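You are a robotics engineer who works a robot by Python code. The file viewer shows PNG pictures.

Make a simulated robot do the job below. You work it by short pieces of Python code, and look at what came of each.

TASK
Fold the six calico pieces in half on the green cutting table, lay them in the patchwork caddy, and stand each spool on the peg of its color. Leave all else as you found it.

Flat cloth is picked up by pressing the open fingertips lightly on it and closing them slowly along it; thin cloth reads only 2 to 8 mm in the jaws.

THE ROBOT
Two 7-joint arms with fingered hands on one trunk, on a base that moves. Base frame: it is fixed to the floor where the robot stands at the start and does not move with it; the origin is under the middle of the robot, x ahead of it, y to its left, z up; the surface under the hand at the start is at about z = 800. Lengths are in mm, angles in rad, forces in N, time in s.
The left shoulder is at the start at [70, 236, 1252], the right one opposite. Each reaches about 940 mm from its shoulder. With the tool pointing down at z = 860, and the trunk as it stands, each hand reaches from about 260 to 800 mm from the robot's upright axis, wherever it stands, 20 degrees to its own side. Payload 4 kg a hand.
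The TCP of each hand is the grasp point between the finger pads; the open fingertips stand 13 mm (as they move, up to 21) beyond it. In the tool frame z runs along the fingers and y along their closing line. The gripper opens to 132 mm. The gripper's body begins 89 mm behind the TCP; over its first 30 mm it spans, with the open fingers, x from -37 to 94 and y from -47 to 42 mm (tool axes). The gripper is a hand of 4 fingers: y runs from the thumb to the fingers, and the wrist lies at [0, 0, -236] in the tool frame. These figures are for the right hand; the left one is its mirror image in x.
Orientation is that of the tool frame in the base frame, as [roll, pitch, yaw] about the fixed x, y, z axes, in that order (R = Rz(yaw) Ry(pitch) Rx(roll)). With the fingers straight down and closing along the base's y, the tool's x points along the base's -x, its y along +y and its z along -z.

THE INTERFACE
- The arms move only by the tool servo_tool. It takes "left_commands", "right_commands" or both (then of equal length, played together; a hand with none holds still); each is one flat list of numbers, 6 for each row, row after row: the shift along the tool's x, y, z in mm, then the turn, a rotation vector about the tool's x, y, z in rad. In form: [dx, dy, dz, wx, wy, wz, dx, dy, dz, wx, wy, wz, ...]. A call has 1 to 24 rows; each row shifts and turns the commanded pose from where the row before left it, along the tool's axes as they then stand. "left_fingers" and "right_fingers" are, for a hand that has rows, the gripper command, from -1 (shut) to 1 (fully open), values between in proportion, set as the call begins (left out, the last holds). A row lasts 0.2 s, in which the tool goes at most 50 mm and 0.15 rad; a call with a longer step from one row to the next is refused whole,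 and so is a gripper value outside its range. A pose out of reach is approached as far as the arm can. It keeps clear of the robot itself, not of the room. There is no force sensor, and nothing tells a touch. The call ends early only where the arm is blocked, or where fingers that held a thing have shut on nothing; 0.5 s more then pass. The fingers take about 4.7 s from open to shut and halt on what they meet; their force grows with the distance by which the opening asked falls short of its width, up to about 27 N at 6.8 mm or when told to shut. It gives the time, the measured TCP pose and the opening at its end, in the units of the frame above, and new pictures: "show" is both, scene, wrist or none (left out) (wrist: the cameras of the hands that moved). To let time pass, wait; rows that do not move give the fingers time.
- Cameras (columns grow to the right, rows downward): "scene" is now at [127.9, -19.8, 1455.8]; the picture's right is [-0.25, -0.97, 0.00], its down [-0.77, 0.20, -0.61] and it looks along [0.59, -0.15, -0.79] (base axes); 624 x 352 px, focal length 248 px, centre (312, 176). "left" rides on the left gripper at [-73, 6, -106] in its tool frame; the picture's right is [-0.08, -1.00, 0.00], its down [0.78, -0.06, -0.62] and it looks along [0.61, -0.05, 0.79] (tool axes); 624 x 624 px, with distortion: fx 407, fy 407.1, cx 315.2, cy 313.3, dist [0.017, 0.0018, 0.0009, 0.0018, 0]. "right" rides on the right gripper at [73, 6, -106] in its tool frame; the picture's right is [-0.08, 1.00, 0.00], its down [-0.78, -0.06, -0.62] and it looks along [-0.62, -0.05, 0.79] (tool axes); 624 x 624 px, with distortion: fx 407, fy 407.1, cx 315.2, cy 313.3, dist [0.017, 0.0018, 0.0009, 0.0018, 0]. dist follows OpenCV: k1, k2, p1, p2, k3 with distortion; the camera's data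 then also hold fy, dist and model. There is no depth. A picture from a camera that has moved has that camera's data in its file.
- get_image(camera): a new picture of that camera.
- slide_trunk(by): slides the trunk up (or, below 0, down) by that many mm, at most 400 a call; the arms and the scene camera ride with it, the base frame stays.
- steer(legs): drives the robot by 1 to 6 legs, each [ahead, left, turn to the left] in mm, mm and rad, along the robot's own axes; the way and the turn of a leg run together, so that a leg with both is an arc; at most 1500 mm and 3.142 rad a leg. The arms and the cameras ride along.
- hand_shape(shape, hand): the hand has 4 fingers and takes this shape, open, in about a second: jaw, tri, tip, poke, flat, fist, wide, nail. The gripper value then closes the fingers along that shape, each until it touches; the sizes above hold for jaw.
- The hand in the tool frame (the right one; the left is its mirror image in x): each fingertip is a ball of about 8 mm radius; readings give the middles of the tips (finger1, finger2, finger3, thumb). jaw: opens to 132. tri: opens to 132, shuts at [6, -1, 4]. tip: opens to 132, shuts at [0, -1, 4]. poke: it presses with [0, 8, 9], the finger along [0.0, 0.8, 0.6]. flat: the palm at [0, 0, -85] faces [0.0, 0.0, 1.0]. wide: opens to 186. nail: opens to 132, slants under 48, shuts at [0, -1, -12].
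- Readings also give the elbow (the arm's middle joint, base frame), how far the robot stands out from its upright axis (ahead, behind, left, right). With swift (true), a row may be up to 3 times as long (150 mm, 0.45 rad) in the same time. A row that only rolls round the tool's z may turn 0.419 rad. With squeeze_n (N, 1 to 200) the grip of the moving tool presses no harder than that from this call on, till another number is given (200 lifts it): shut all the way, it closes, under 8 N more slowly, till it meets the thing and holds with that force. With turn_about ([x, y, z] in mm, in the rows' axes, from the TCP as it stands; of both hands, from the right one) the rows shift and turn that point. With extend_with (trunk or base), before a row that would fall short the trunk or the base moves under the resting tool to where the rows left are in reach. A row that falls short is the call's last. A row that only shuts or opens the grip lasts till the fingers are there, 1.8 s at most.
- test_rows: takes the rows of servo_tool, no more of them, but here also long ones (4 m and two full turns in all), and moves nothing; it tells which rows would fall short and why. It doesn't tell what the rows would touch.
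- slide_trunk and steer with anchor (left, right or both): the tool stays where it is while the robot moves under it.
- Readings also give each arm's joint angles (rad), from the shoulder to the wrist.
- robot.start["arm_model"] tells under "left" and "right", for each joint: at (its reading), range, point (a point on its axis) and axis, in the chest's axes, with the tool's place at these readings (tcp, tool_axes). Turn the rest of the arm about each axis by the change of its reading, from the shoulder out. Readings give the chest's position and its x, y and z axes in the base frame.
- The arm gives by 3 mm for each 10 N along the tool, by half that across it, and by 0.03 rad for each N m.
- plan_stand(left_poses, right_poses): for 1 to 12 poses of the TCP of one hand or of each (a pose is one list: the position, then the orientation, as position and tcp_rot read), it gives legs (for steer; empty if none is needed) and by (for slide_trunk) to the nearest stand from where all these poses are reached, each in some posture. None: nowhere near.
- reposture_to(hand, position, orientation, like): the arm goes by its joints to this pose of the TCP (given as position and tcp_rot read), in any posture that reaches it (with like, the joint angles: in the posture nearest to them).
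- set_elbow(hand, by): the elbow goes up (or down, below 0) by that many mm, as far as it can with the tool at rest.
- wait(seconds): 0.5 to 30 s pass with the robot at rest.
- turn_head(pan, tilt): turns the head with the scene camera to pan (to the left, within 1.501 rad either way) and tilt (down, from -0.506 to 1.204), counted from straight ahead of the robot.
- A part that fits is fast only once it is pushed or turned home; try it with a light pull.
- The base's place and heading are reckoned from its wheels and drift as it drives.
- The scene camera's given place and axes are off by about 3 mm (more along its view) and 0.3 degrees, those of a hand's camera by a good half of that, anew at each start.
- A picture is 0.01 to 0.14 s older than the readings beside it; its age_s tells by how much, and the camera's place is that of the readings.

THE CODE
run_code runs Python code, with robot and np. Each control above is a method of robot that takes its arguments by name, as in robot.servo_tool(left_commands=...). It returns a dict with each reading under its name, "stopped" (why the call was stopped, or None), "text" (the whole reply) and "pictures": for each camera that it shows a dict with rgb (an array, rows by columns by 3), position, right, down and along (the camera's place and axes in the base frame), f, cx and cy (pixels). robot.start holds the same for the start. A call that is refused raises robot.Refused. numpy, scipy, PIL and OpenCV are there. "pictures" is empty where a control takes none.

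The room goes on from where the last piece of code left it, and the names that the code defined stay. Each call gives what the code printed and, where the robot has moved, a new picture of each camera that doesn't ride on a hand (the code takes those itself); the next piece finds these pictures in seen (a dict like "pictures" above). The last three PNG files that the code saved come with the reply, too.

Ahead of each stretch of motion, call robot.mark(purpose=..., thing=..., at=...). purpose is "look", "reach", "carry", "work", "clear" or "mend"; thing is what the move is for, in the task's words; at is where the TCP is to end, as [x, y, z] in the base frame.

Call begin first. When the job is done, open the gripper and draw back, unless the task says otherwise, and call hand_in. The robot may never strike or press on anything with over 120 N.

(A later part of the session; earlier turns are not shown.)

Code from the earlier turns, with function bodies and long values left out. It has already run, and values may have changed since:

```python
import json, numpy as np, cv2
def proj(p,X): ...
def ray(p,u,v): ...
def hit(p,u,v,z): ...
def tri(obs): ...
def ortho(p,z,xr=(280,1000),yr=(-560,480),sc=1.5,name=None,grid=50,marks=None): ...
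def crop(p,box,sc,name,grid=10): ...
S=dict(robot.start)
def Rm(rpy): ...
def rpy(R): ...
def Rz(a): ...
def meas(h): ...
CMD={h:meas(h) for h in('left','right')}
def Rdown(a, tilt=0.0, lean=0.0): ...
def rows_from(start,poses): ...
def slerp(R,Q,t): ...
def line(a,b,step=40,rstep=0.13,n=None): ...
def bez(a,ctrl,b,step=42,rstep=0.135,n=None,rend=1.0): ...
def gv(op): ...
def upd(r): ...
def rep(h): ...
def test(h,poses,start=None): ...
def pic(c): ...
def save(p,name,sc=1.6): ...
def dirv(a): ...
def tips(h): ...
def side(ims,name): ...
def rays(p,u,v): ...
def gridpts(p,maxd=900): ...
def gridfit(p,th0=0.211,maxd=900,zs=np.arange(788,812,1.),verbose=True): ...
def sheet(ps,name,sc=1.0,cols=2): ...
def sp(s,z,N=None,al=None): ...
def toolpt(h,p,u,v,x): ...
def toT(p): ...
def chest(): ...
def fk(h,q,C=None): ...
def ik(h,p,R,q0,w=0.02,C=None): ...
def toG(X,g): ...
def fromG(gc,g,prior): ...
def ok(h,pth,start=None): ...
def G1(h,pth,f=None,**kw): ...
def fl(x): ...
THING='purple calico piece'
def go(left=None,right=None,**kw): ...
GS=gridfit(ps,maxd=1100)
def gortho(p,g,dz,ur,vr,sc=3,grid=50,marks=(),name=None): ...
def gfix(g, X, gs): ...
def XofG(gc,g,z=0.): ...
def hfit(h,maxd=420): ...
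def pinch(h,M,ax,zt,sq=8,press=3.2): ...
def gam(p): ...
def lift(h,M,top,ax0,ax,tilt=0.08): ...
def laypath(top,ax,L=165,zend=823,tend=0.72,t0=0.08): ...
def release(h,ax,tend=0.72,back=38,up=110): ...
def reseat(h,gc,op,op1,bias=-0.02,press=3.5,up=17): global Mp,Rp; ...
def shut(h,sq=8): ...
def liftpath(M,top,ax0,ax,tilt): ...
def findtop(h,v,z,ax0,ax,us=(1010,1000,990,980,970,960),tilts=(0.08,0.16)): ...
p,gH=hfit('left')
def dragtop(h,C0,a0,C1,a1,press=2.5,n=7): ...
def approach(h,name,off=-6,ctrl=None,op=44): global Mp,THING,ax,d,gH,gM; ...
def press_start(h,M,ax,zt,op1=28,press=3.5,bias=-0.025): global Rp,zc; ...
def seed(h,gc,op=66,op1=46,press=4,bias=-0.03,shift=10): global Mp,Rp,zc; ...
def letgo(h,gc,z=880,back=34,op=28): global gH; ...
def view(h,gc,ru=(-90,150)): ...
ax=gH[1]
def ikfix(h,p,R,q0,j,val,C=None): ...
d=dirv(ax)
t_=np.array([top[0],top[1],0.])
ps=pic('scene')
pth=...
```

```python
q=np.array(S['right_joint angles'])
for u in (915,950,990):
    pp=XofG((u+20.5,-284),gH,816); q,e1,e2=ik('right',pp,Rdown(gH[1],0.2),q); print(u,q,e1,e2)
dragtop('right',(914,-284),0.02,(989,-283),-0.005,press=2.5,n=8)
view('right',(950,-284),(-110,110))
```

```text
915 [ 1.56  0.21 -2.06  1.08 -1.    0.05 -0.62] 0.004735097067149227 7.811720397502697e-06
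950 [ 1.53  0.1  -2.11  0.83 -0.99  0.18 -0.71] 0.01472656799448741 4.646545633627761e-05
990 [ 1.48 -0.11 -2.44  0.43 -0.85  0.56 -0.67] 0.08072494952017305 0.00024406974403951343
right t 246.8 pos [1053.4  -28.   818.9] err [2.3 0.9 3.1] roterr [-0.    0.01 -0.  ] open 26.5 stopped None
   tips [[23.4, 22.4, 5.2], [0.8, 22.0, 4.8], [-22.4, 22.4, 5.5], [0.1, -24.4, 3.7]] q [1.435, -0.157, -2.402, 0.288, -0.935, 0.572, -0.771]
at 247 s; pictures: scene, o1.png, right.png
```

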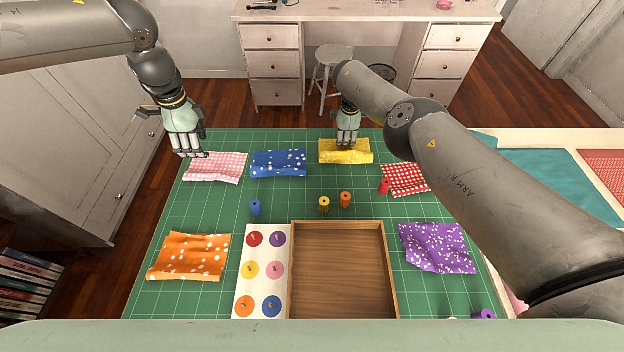

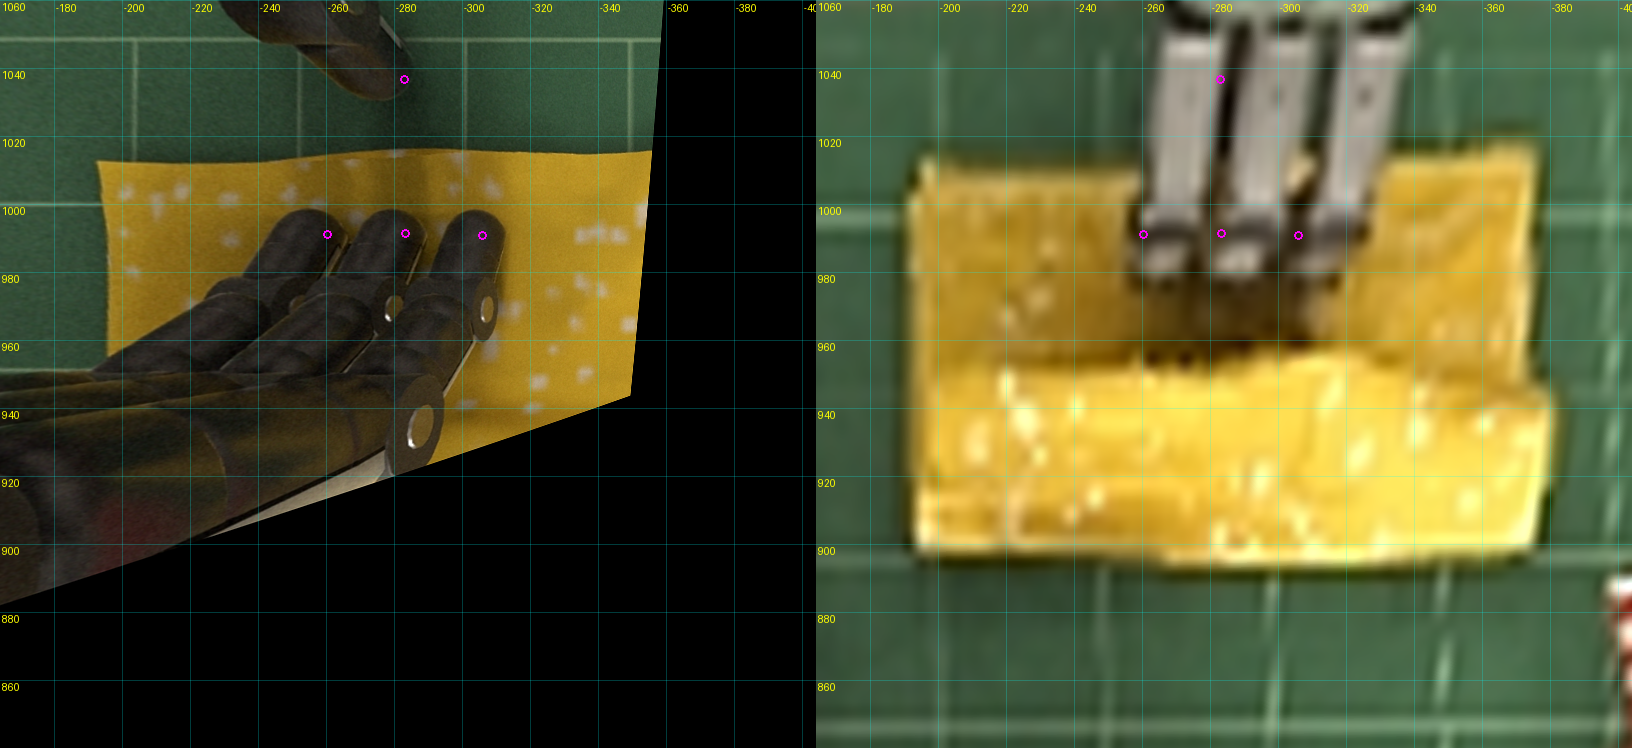

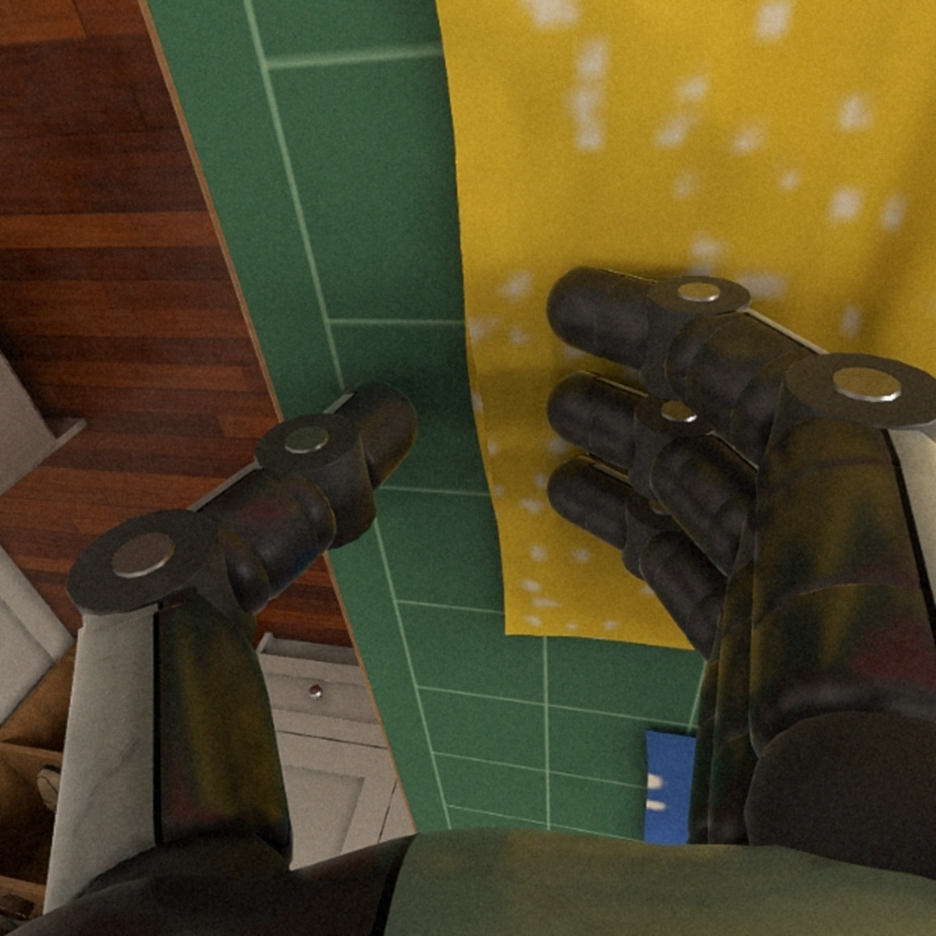

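```python
ax=gH[1]; d=dirv(ax)
c0=CMD['right'][0].copy(); M=XofG((897,-284),gH,862)
robot.mark(purpose='clear',thing=THING,at=fl(M))
pth=[(c0+[0,0,8],Rdown(ax,0.2))]
pth+=bez(pth[-1],[c0-6*d+[0,0,50],M+40*d+[0,0,12]],(M,Rdown(ax,0.0)),n=6)
G1('right',pth,36)
p,gH=hfit('right'); view('right',(930,-284),(-90,120))
ps=pic('scene'); gortho(ps,GS,5,(420,1070),(-630,290),1.6,name='o2.png')
```

```text
right t 248.6 pos [943.1 -54.6 862.1] err [ 1.6 -0.3  0.1] roterr [ 0. -0.  0.] open 34.5 stopped None
   tips [[23.5, 26.2, 5.7], [0.1, 25.5, 5.7], [-23.1, 26.2, 5.8], [0.1, -27.0, 4.1]] q [1.651, 0.197, -2.03, 1.084, -1.204, 0.271, -0.641]
n 4328 z,th,u0,v0 [797.44   0.22   9.94 -20.62] med res 0.35
at 249 s; pictures: scene, o1.png, right.png, o2.png
```

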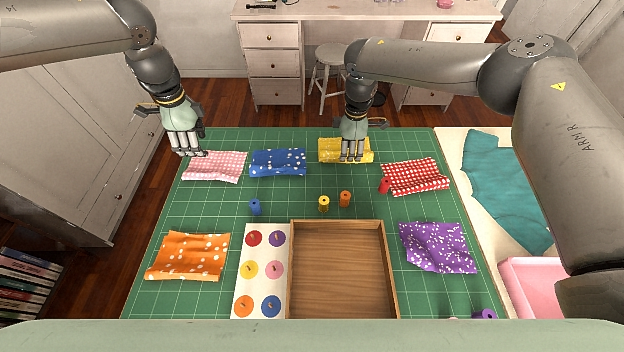

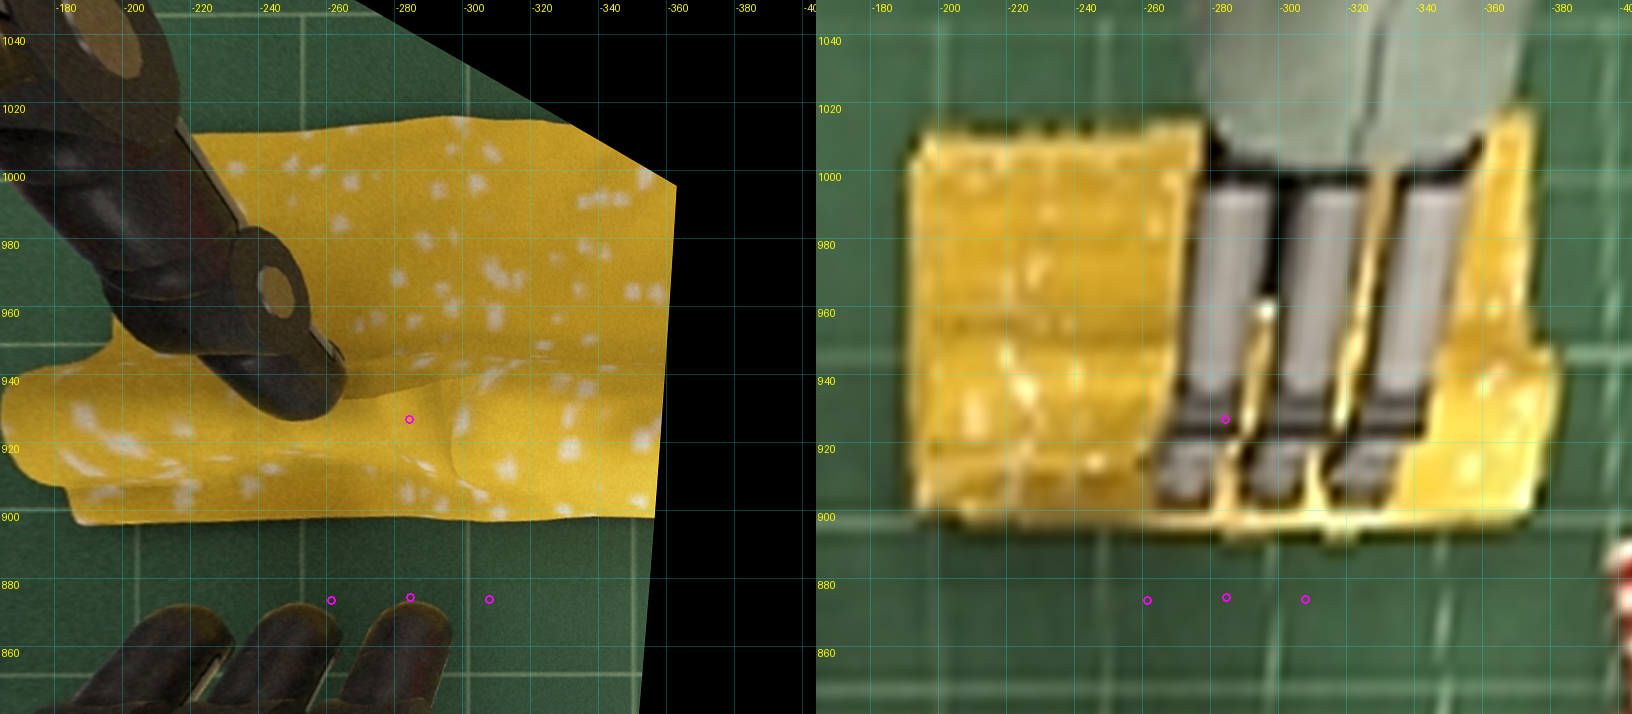

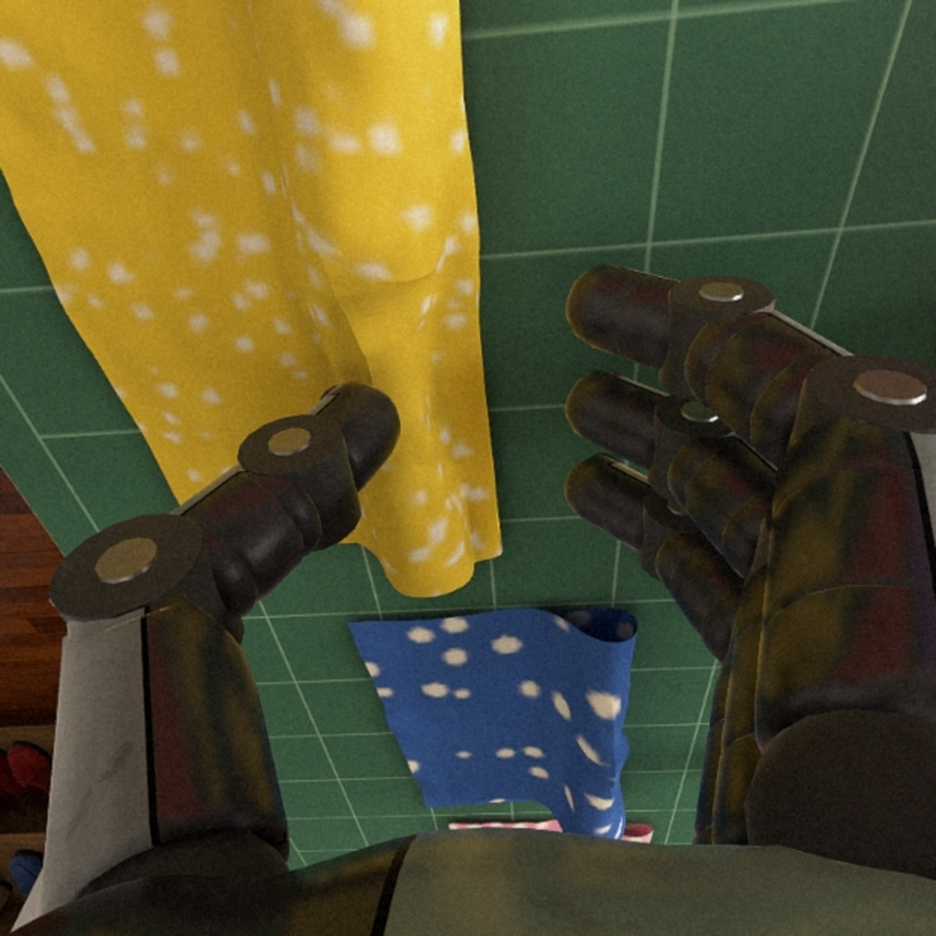

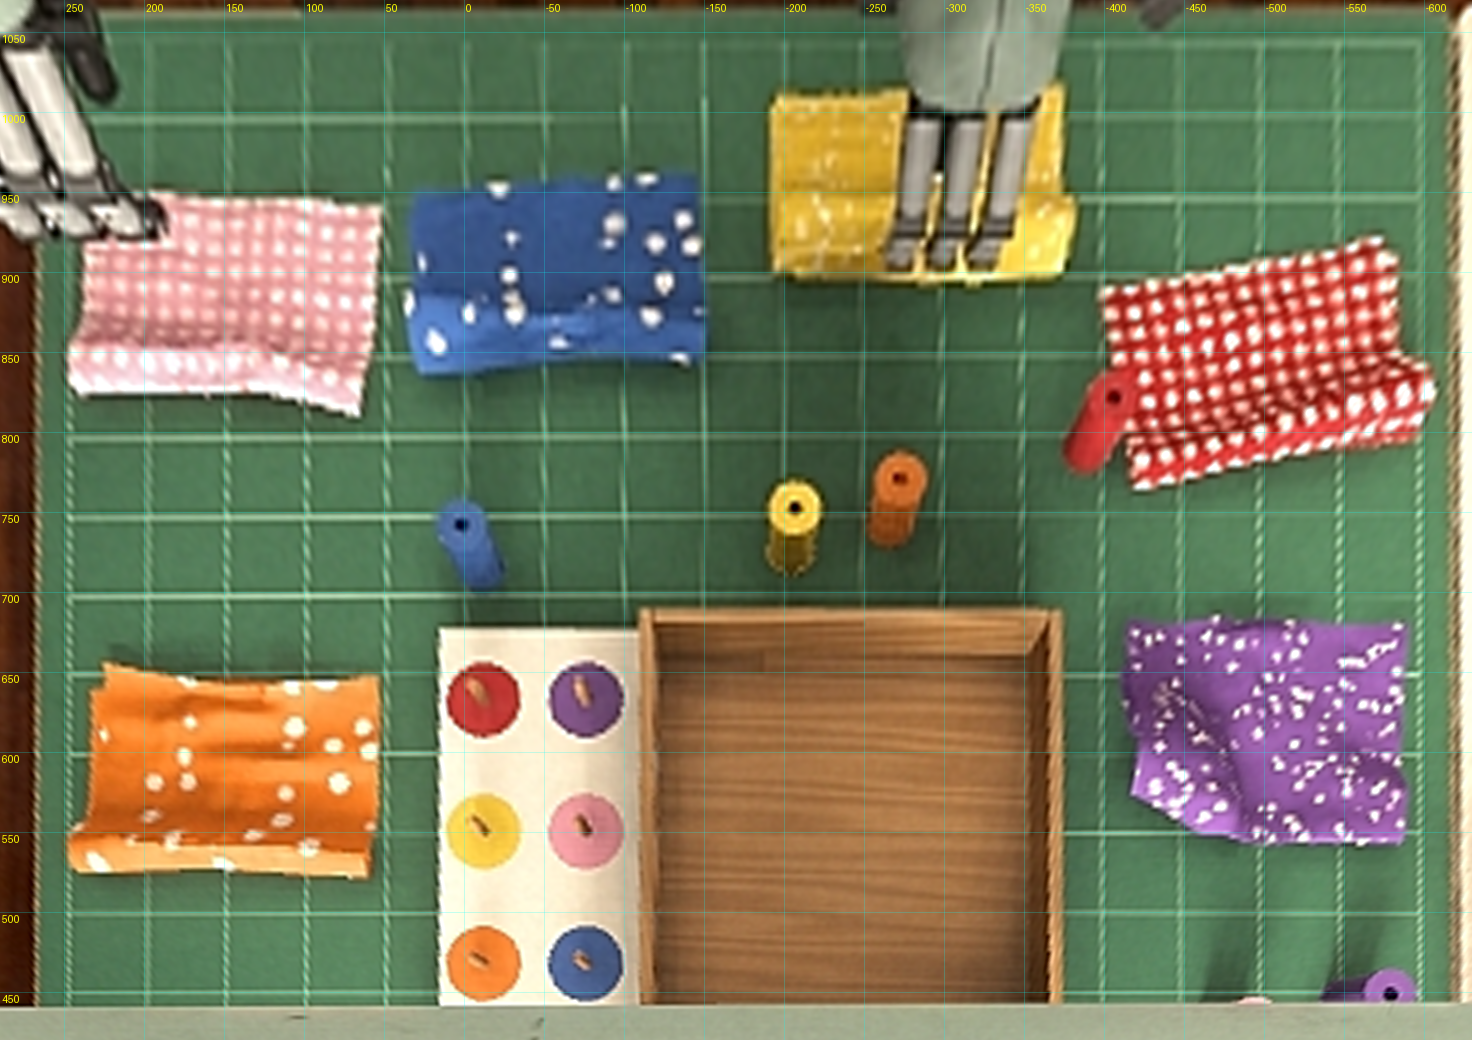

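```python
h='right'; THING='yellow calico piece'
ax=gH[1]+0.005; d=dirv(ax); Mp=XofG((894,-284),gH); Rp=Rdown(ax,0.0); zc=gH[0]+17.0
robot.mark(purpose='reach',thing=THING,at=fl(Mp+[0,0,zc-2.5]))
G1(h,[(Mp+[0,0,zc+z],Rp) for z in (32,19,9,2,-2.5)],36,squeeze_n=20)
view('right',(930,-284),(-90,120))
```

```text
right t 249.9 pos [939.  -54.8 814.1] err [1.5 0.5 2.2] roterr [ 0. -0. -0.] open 35.0 stopped None
   tips [[23.5, 26.2, 5.7], [0.1, 25.5, 5.7], [-23.1, 26.2, 5.8], [0.1, -27.0, 4.1]] q [1.567, 0.178, -2.053, 1.037, -1.141, 0.23, -0.651]
at 250 s; pictures: scene, o1.png, right.png
```

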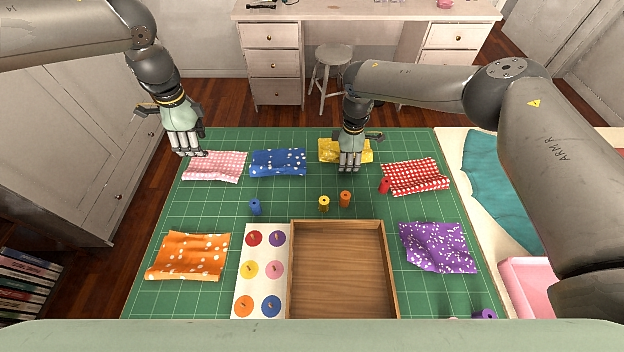

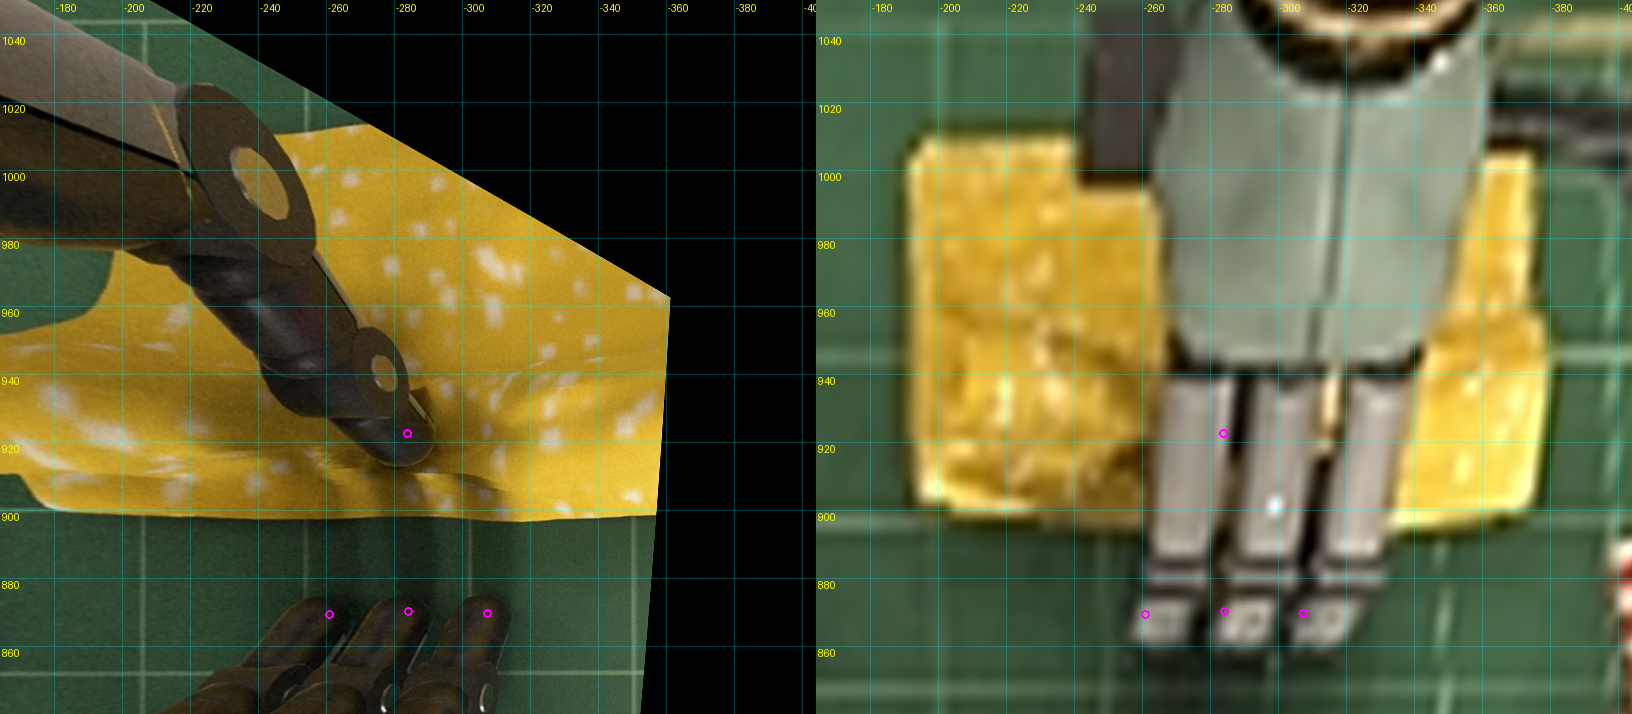

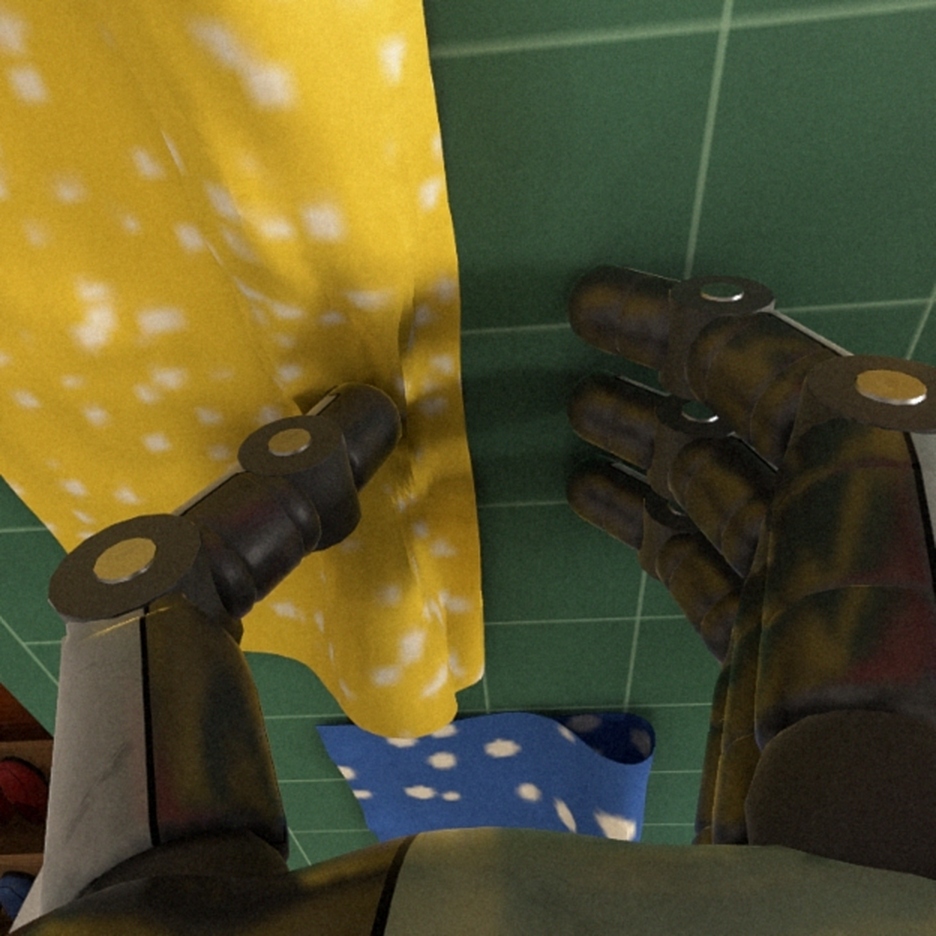

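```python
robot.mark(purpose='work',thing=THING,at=fl(Mp+16*d+[0,0,zc]))
Rp=Rdown(ax,0.035)
pth=[(Mp+s*d+[0,0,zc-z],Rdown(ax,t)) for s,z,t in[(3,3,0.015),(7,3.5,0.03),(11,3.5,0.035),(15,3.5,0.035),(17,3.5,0.035)]]
G1(h,pth,12); Mp=Mp+17*d
view('right',(930,-284),(-90,120))
```

```text
right t 251.4 pos [954.4 -51.2 812.3] err [0.3 0.4 1.4] roterr [-0.01  0.   -0.  ] open 10.2 stopped None
   tips [[24.0, 7.8, 2.6], [0.2, 13.0, 4.7], [-22.8, 8.2, 3.7], [0.6, -3.0, -1.4]] q [1.559, 0.148, -2.066, 0.967, -1.124, 0.237, -0.679]
at 251 s; pictures: scene, o1.png, right.png
```

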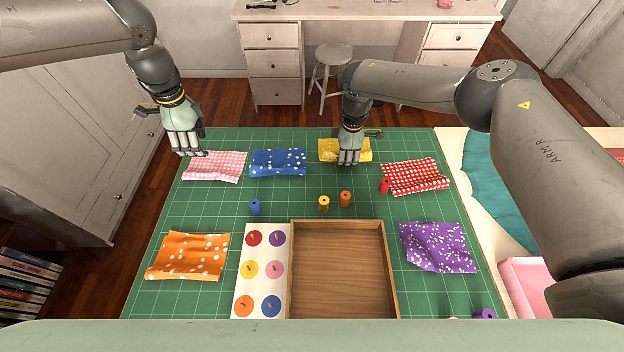

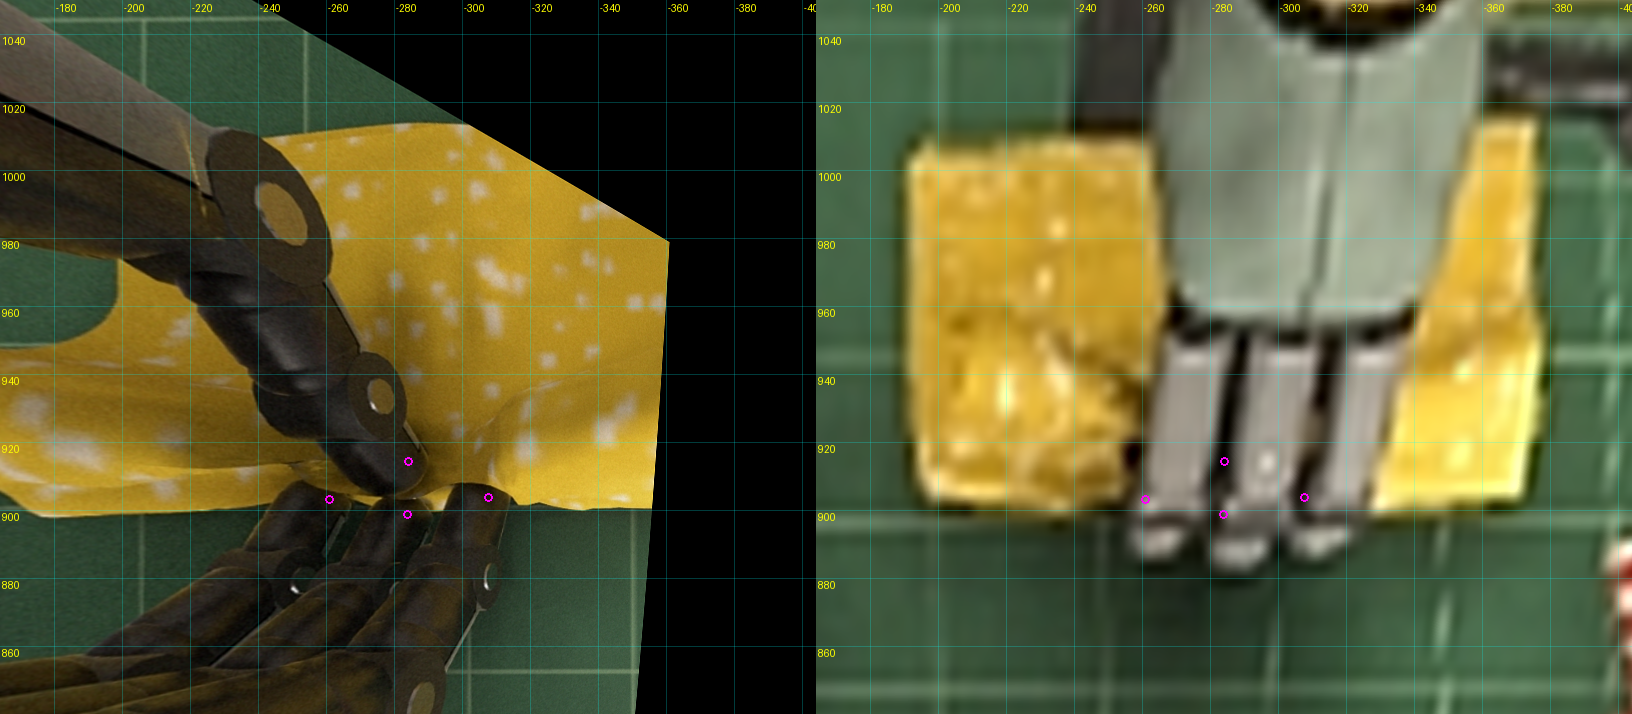

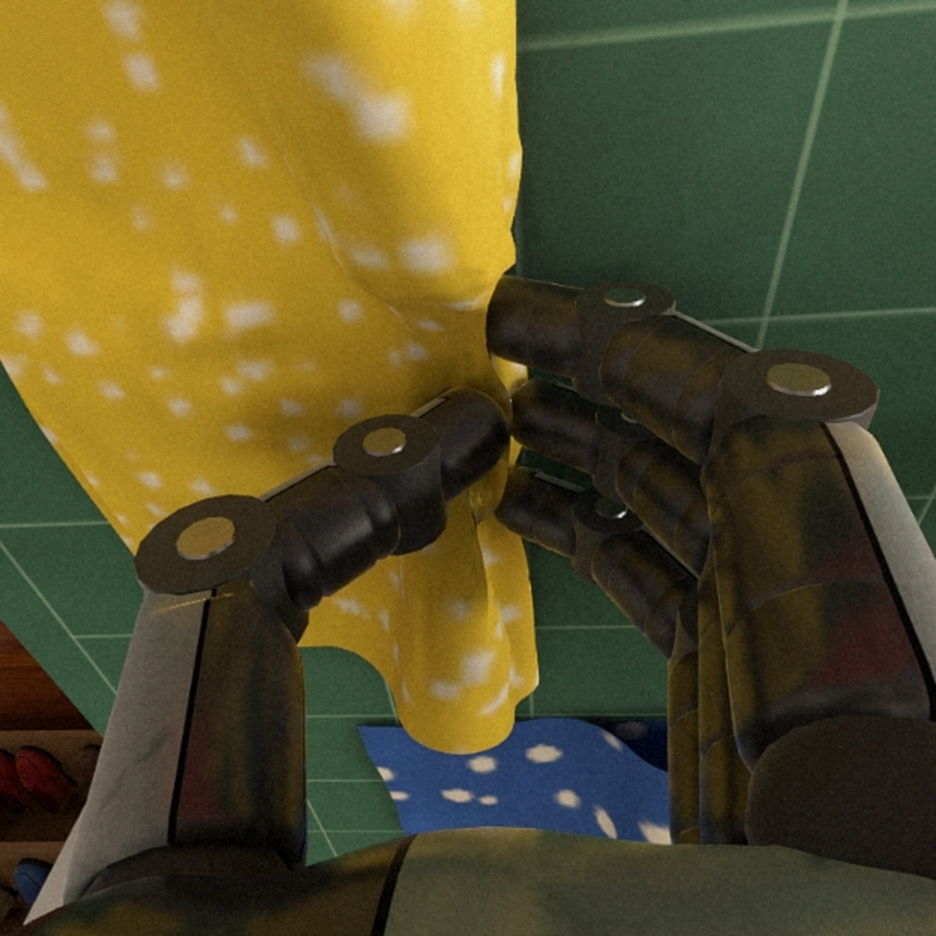

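```python
p=pic('right'); crop(p,(240,150,420,400),4.5,'c.png'); print(tips('right'))
```

```text
[[952.1  -76.32 809.57]
 [941.9  -54.22 807.22]
 [941.54 -30.73 808.27]
 [957.42 -51.13 813.79]]
at 252 s; pictures: c.png
```

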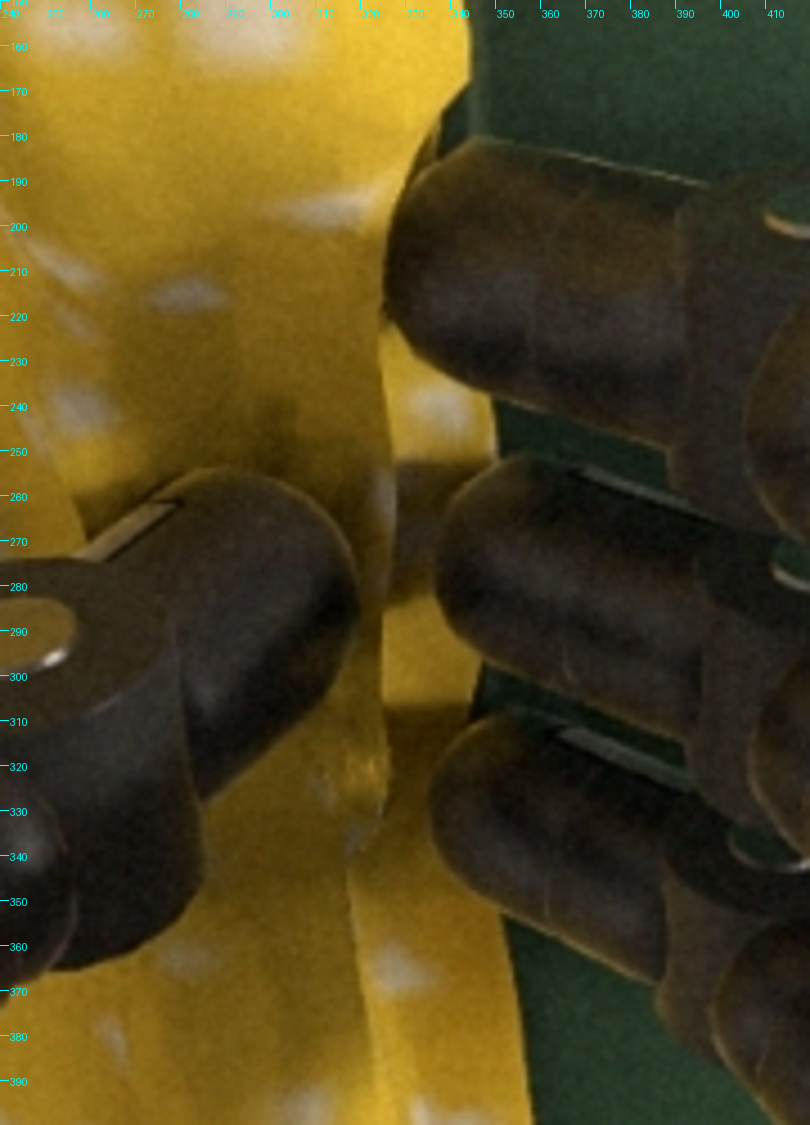

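```python
def fresh(c='scene'):
    r=robot.get_image(camera=c); upd(r); return r['pictures'][c]
p=fresh('right'); rep('right'); print([np.r_[toG(t,gH),t[2]-gH[0]] for t in tips('right')])
save(p,'right.png',1.5)
```

```text
right t 251.4 pos [954.4 -51.2 812.3] err [0.3 0.4 1.4] roterr [-0.01  0.   -0.  ] open 10.2 stopped None
   tips [[24.0, 7.8, 2.6], [0.2, 13.0, 4.7], [-22.8, 8.2, 3.7], [0.6, -3.0, -1.4]] q [1.559, 0.148, -2.066, 0.967, -1.124, 0.237, -0.679]
[array([ 903.79, -307.63,   12.13]), array([ 898.55, -283.86,    9.78]), array([ 903.22, -260.84,   10.83]), array([ 914.36, -284.17,   16.35])]
at 252 s; pictures: right.png
```

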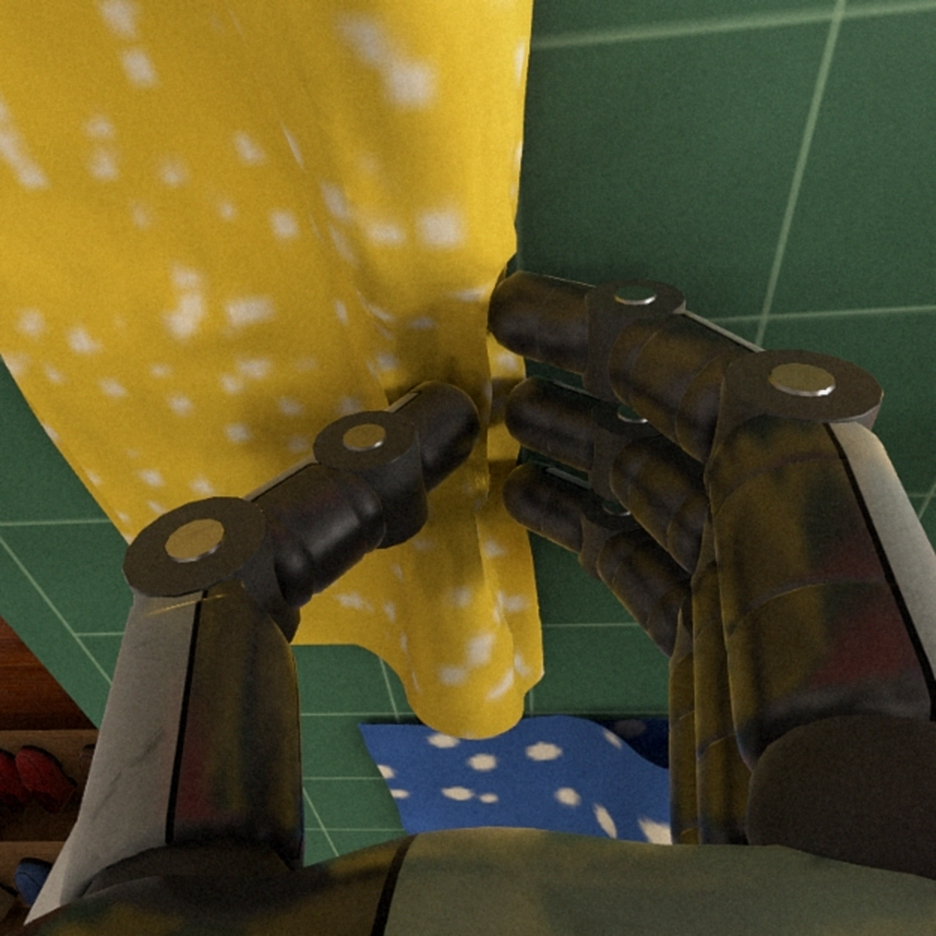

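```python
Rp=Rdown(ax,0.035)
r=go(right=[(Mp+s*d+[0,0,zc-z],Rp) for s,z in[(1,3.5),(2.5,3.5),(4,3.3),(4,3),(4,3)]],rf=0,squeeze_n=8); Mp=Mp+4*d
p=pic('right'); crop(p,(240,150,420,400),4,'c.png'); print([np.r_[toG(t,gH),t[2]-gH[0]] for t in tips('right')])
view('right',(930,-284),(-90,120))
```

```text
right t 253.4 pos [957.4 -50.2 812.7] err [-0.6  0.5  1.3] roterr [-0.01  0.01  0.  ] open 5.5 stopped None
   tips [[22.9, 8.7, 4.5], [0.3, 11.8, 3.8], [-22.9, 8.6, 3.6], [0.2, -6.7, 1.0]] q [1.557, 0.136, -2.072, 0.939, -1.126, 0.251, -0.691]
[array([ 906.12, -306.22,   10.59]), array([ 902.86, -283.64,   11.14]), array([ 905.91, -260.42,   11.36]), array([ 921.28, -283.41,   14.45])]
at 253 s; pictures: scene, c.png, o1.png, right.png
```

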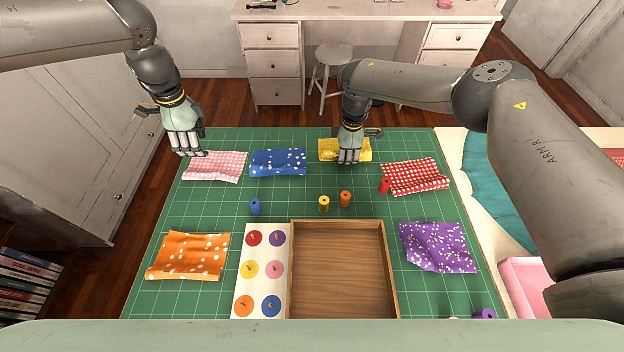

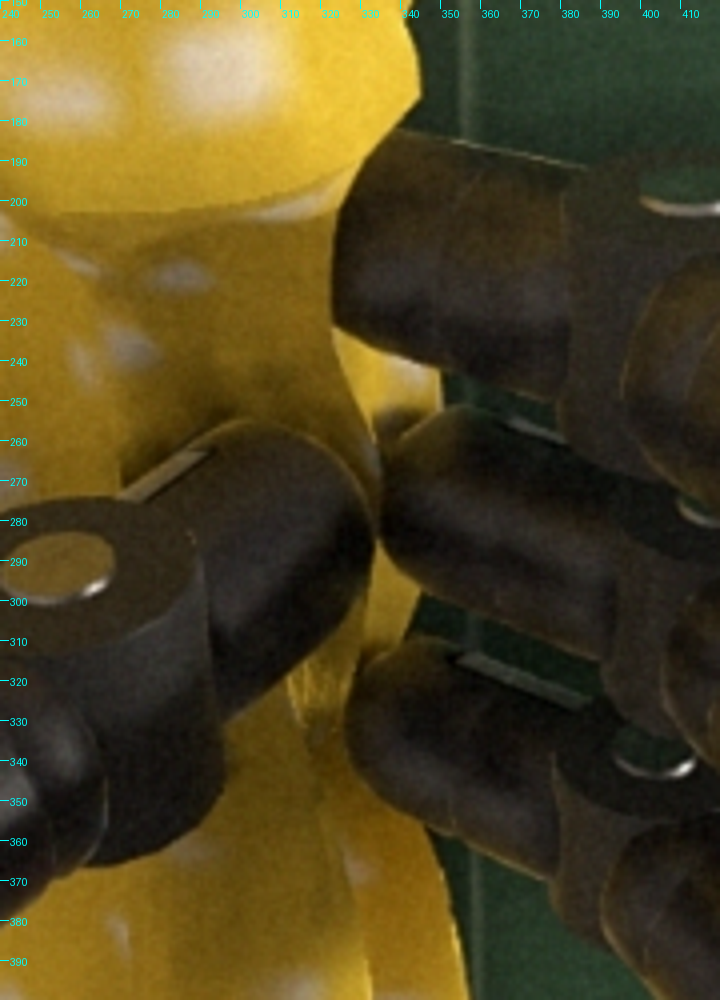

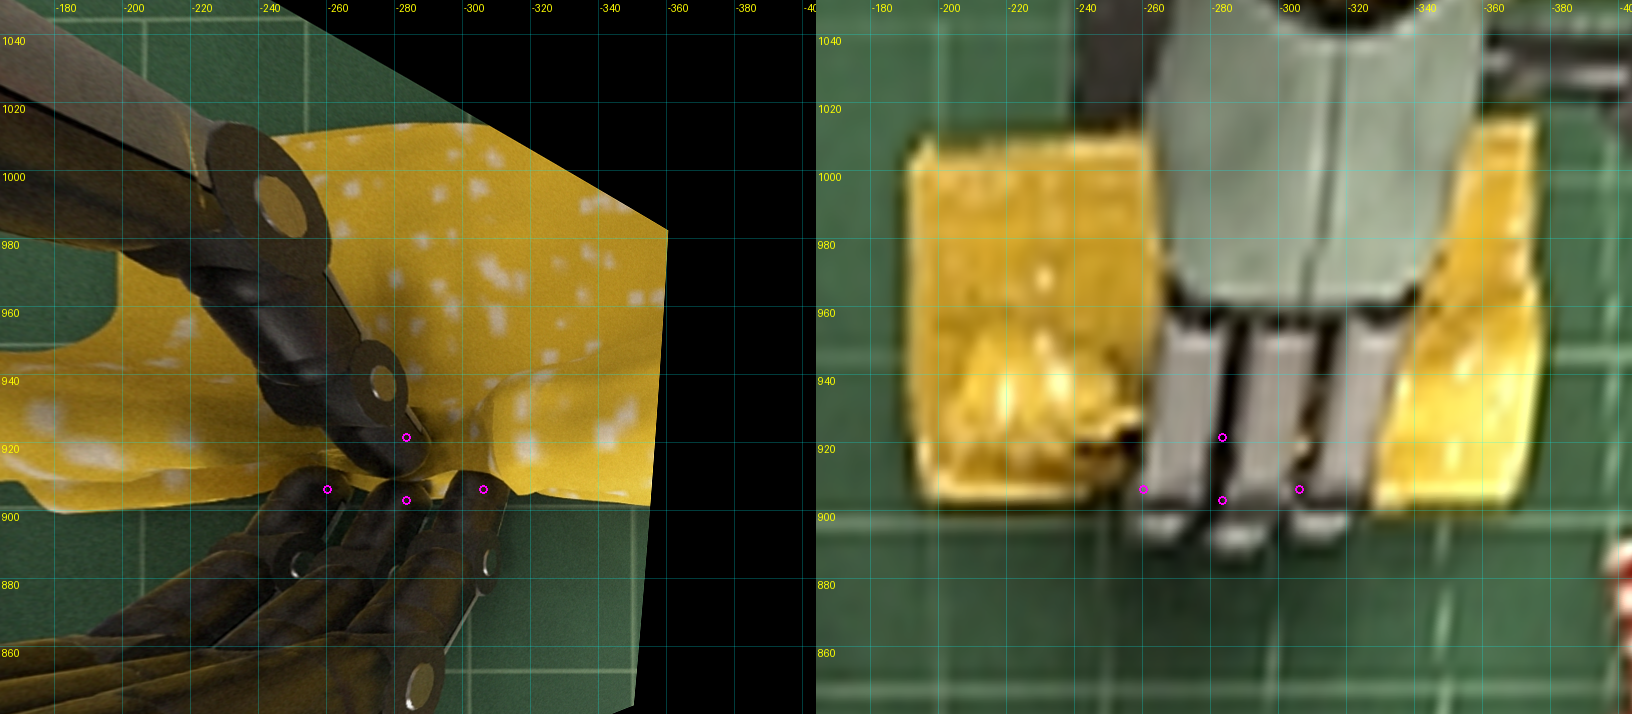

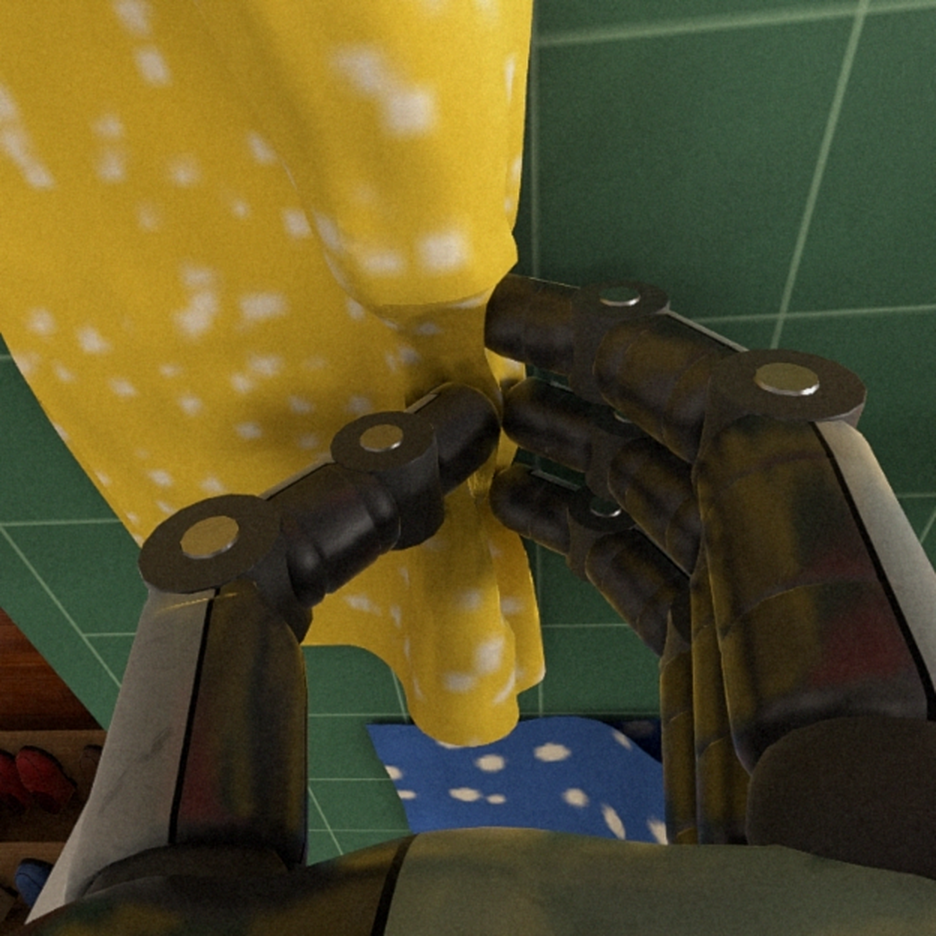

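```python
robot.mark(purpose='carry',thing=THING,at=fl(Mp+[0,0,850]))
r=go(right=[(Mp+s*d+[0,0,zc+z],Rdown(ax,0.03)) for s,z in[(0,3),(0,11),(1,22),(3,35)]])
p=pic('right'); print([np.r_[toG(t,gH),t[2]-gH[0]] for t in tips('right')])
view('right',(930,-284),(-90,120))
```

```text
right t 254.7 pos [961.9 -50.1 849. ] err [ 1.  -0.  -0.4] roterr [-0. -0. -0.] open 3.5 stopped None
   tips [[23.1, 6.4, 4.4], [-0.6, 11.0, 5.0], [-22.9, 6.5, 4.8], [0.2, -6.7, 1.0]] q [1.62, 0.159, -2.046, 0.986, -1.175, 0.264, -0.684]
[array([ 912.81, -307.25,   47.01]), array([ 908.13, -283.57,   46.22]), array([ 912.53, -261.25,   46.52]), array([ 925.7 , -284.29,   50.78])]
at 255 s; pictures: scene, o1.png, right.png
```

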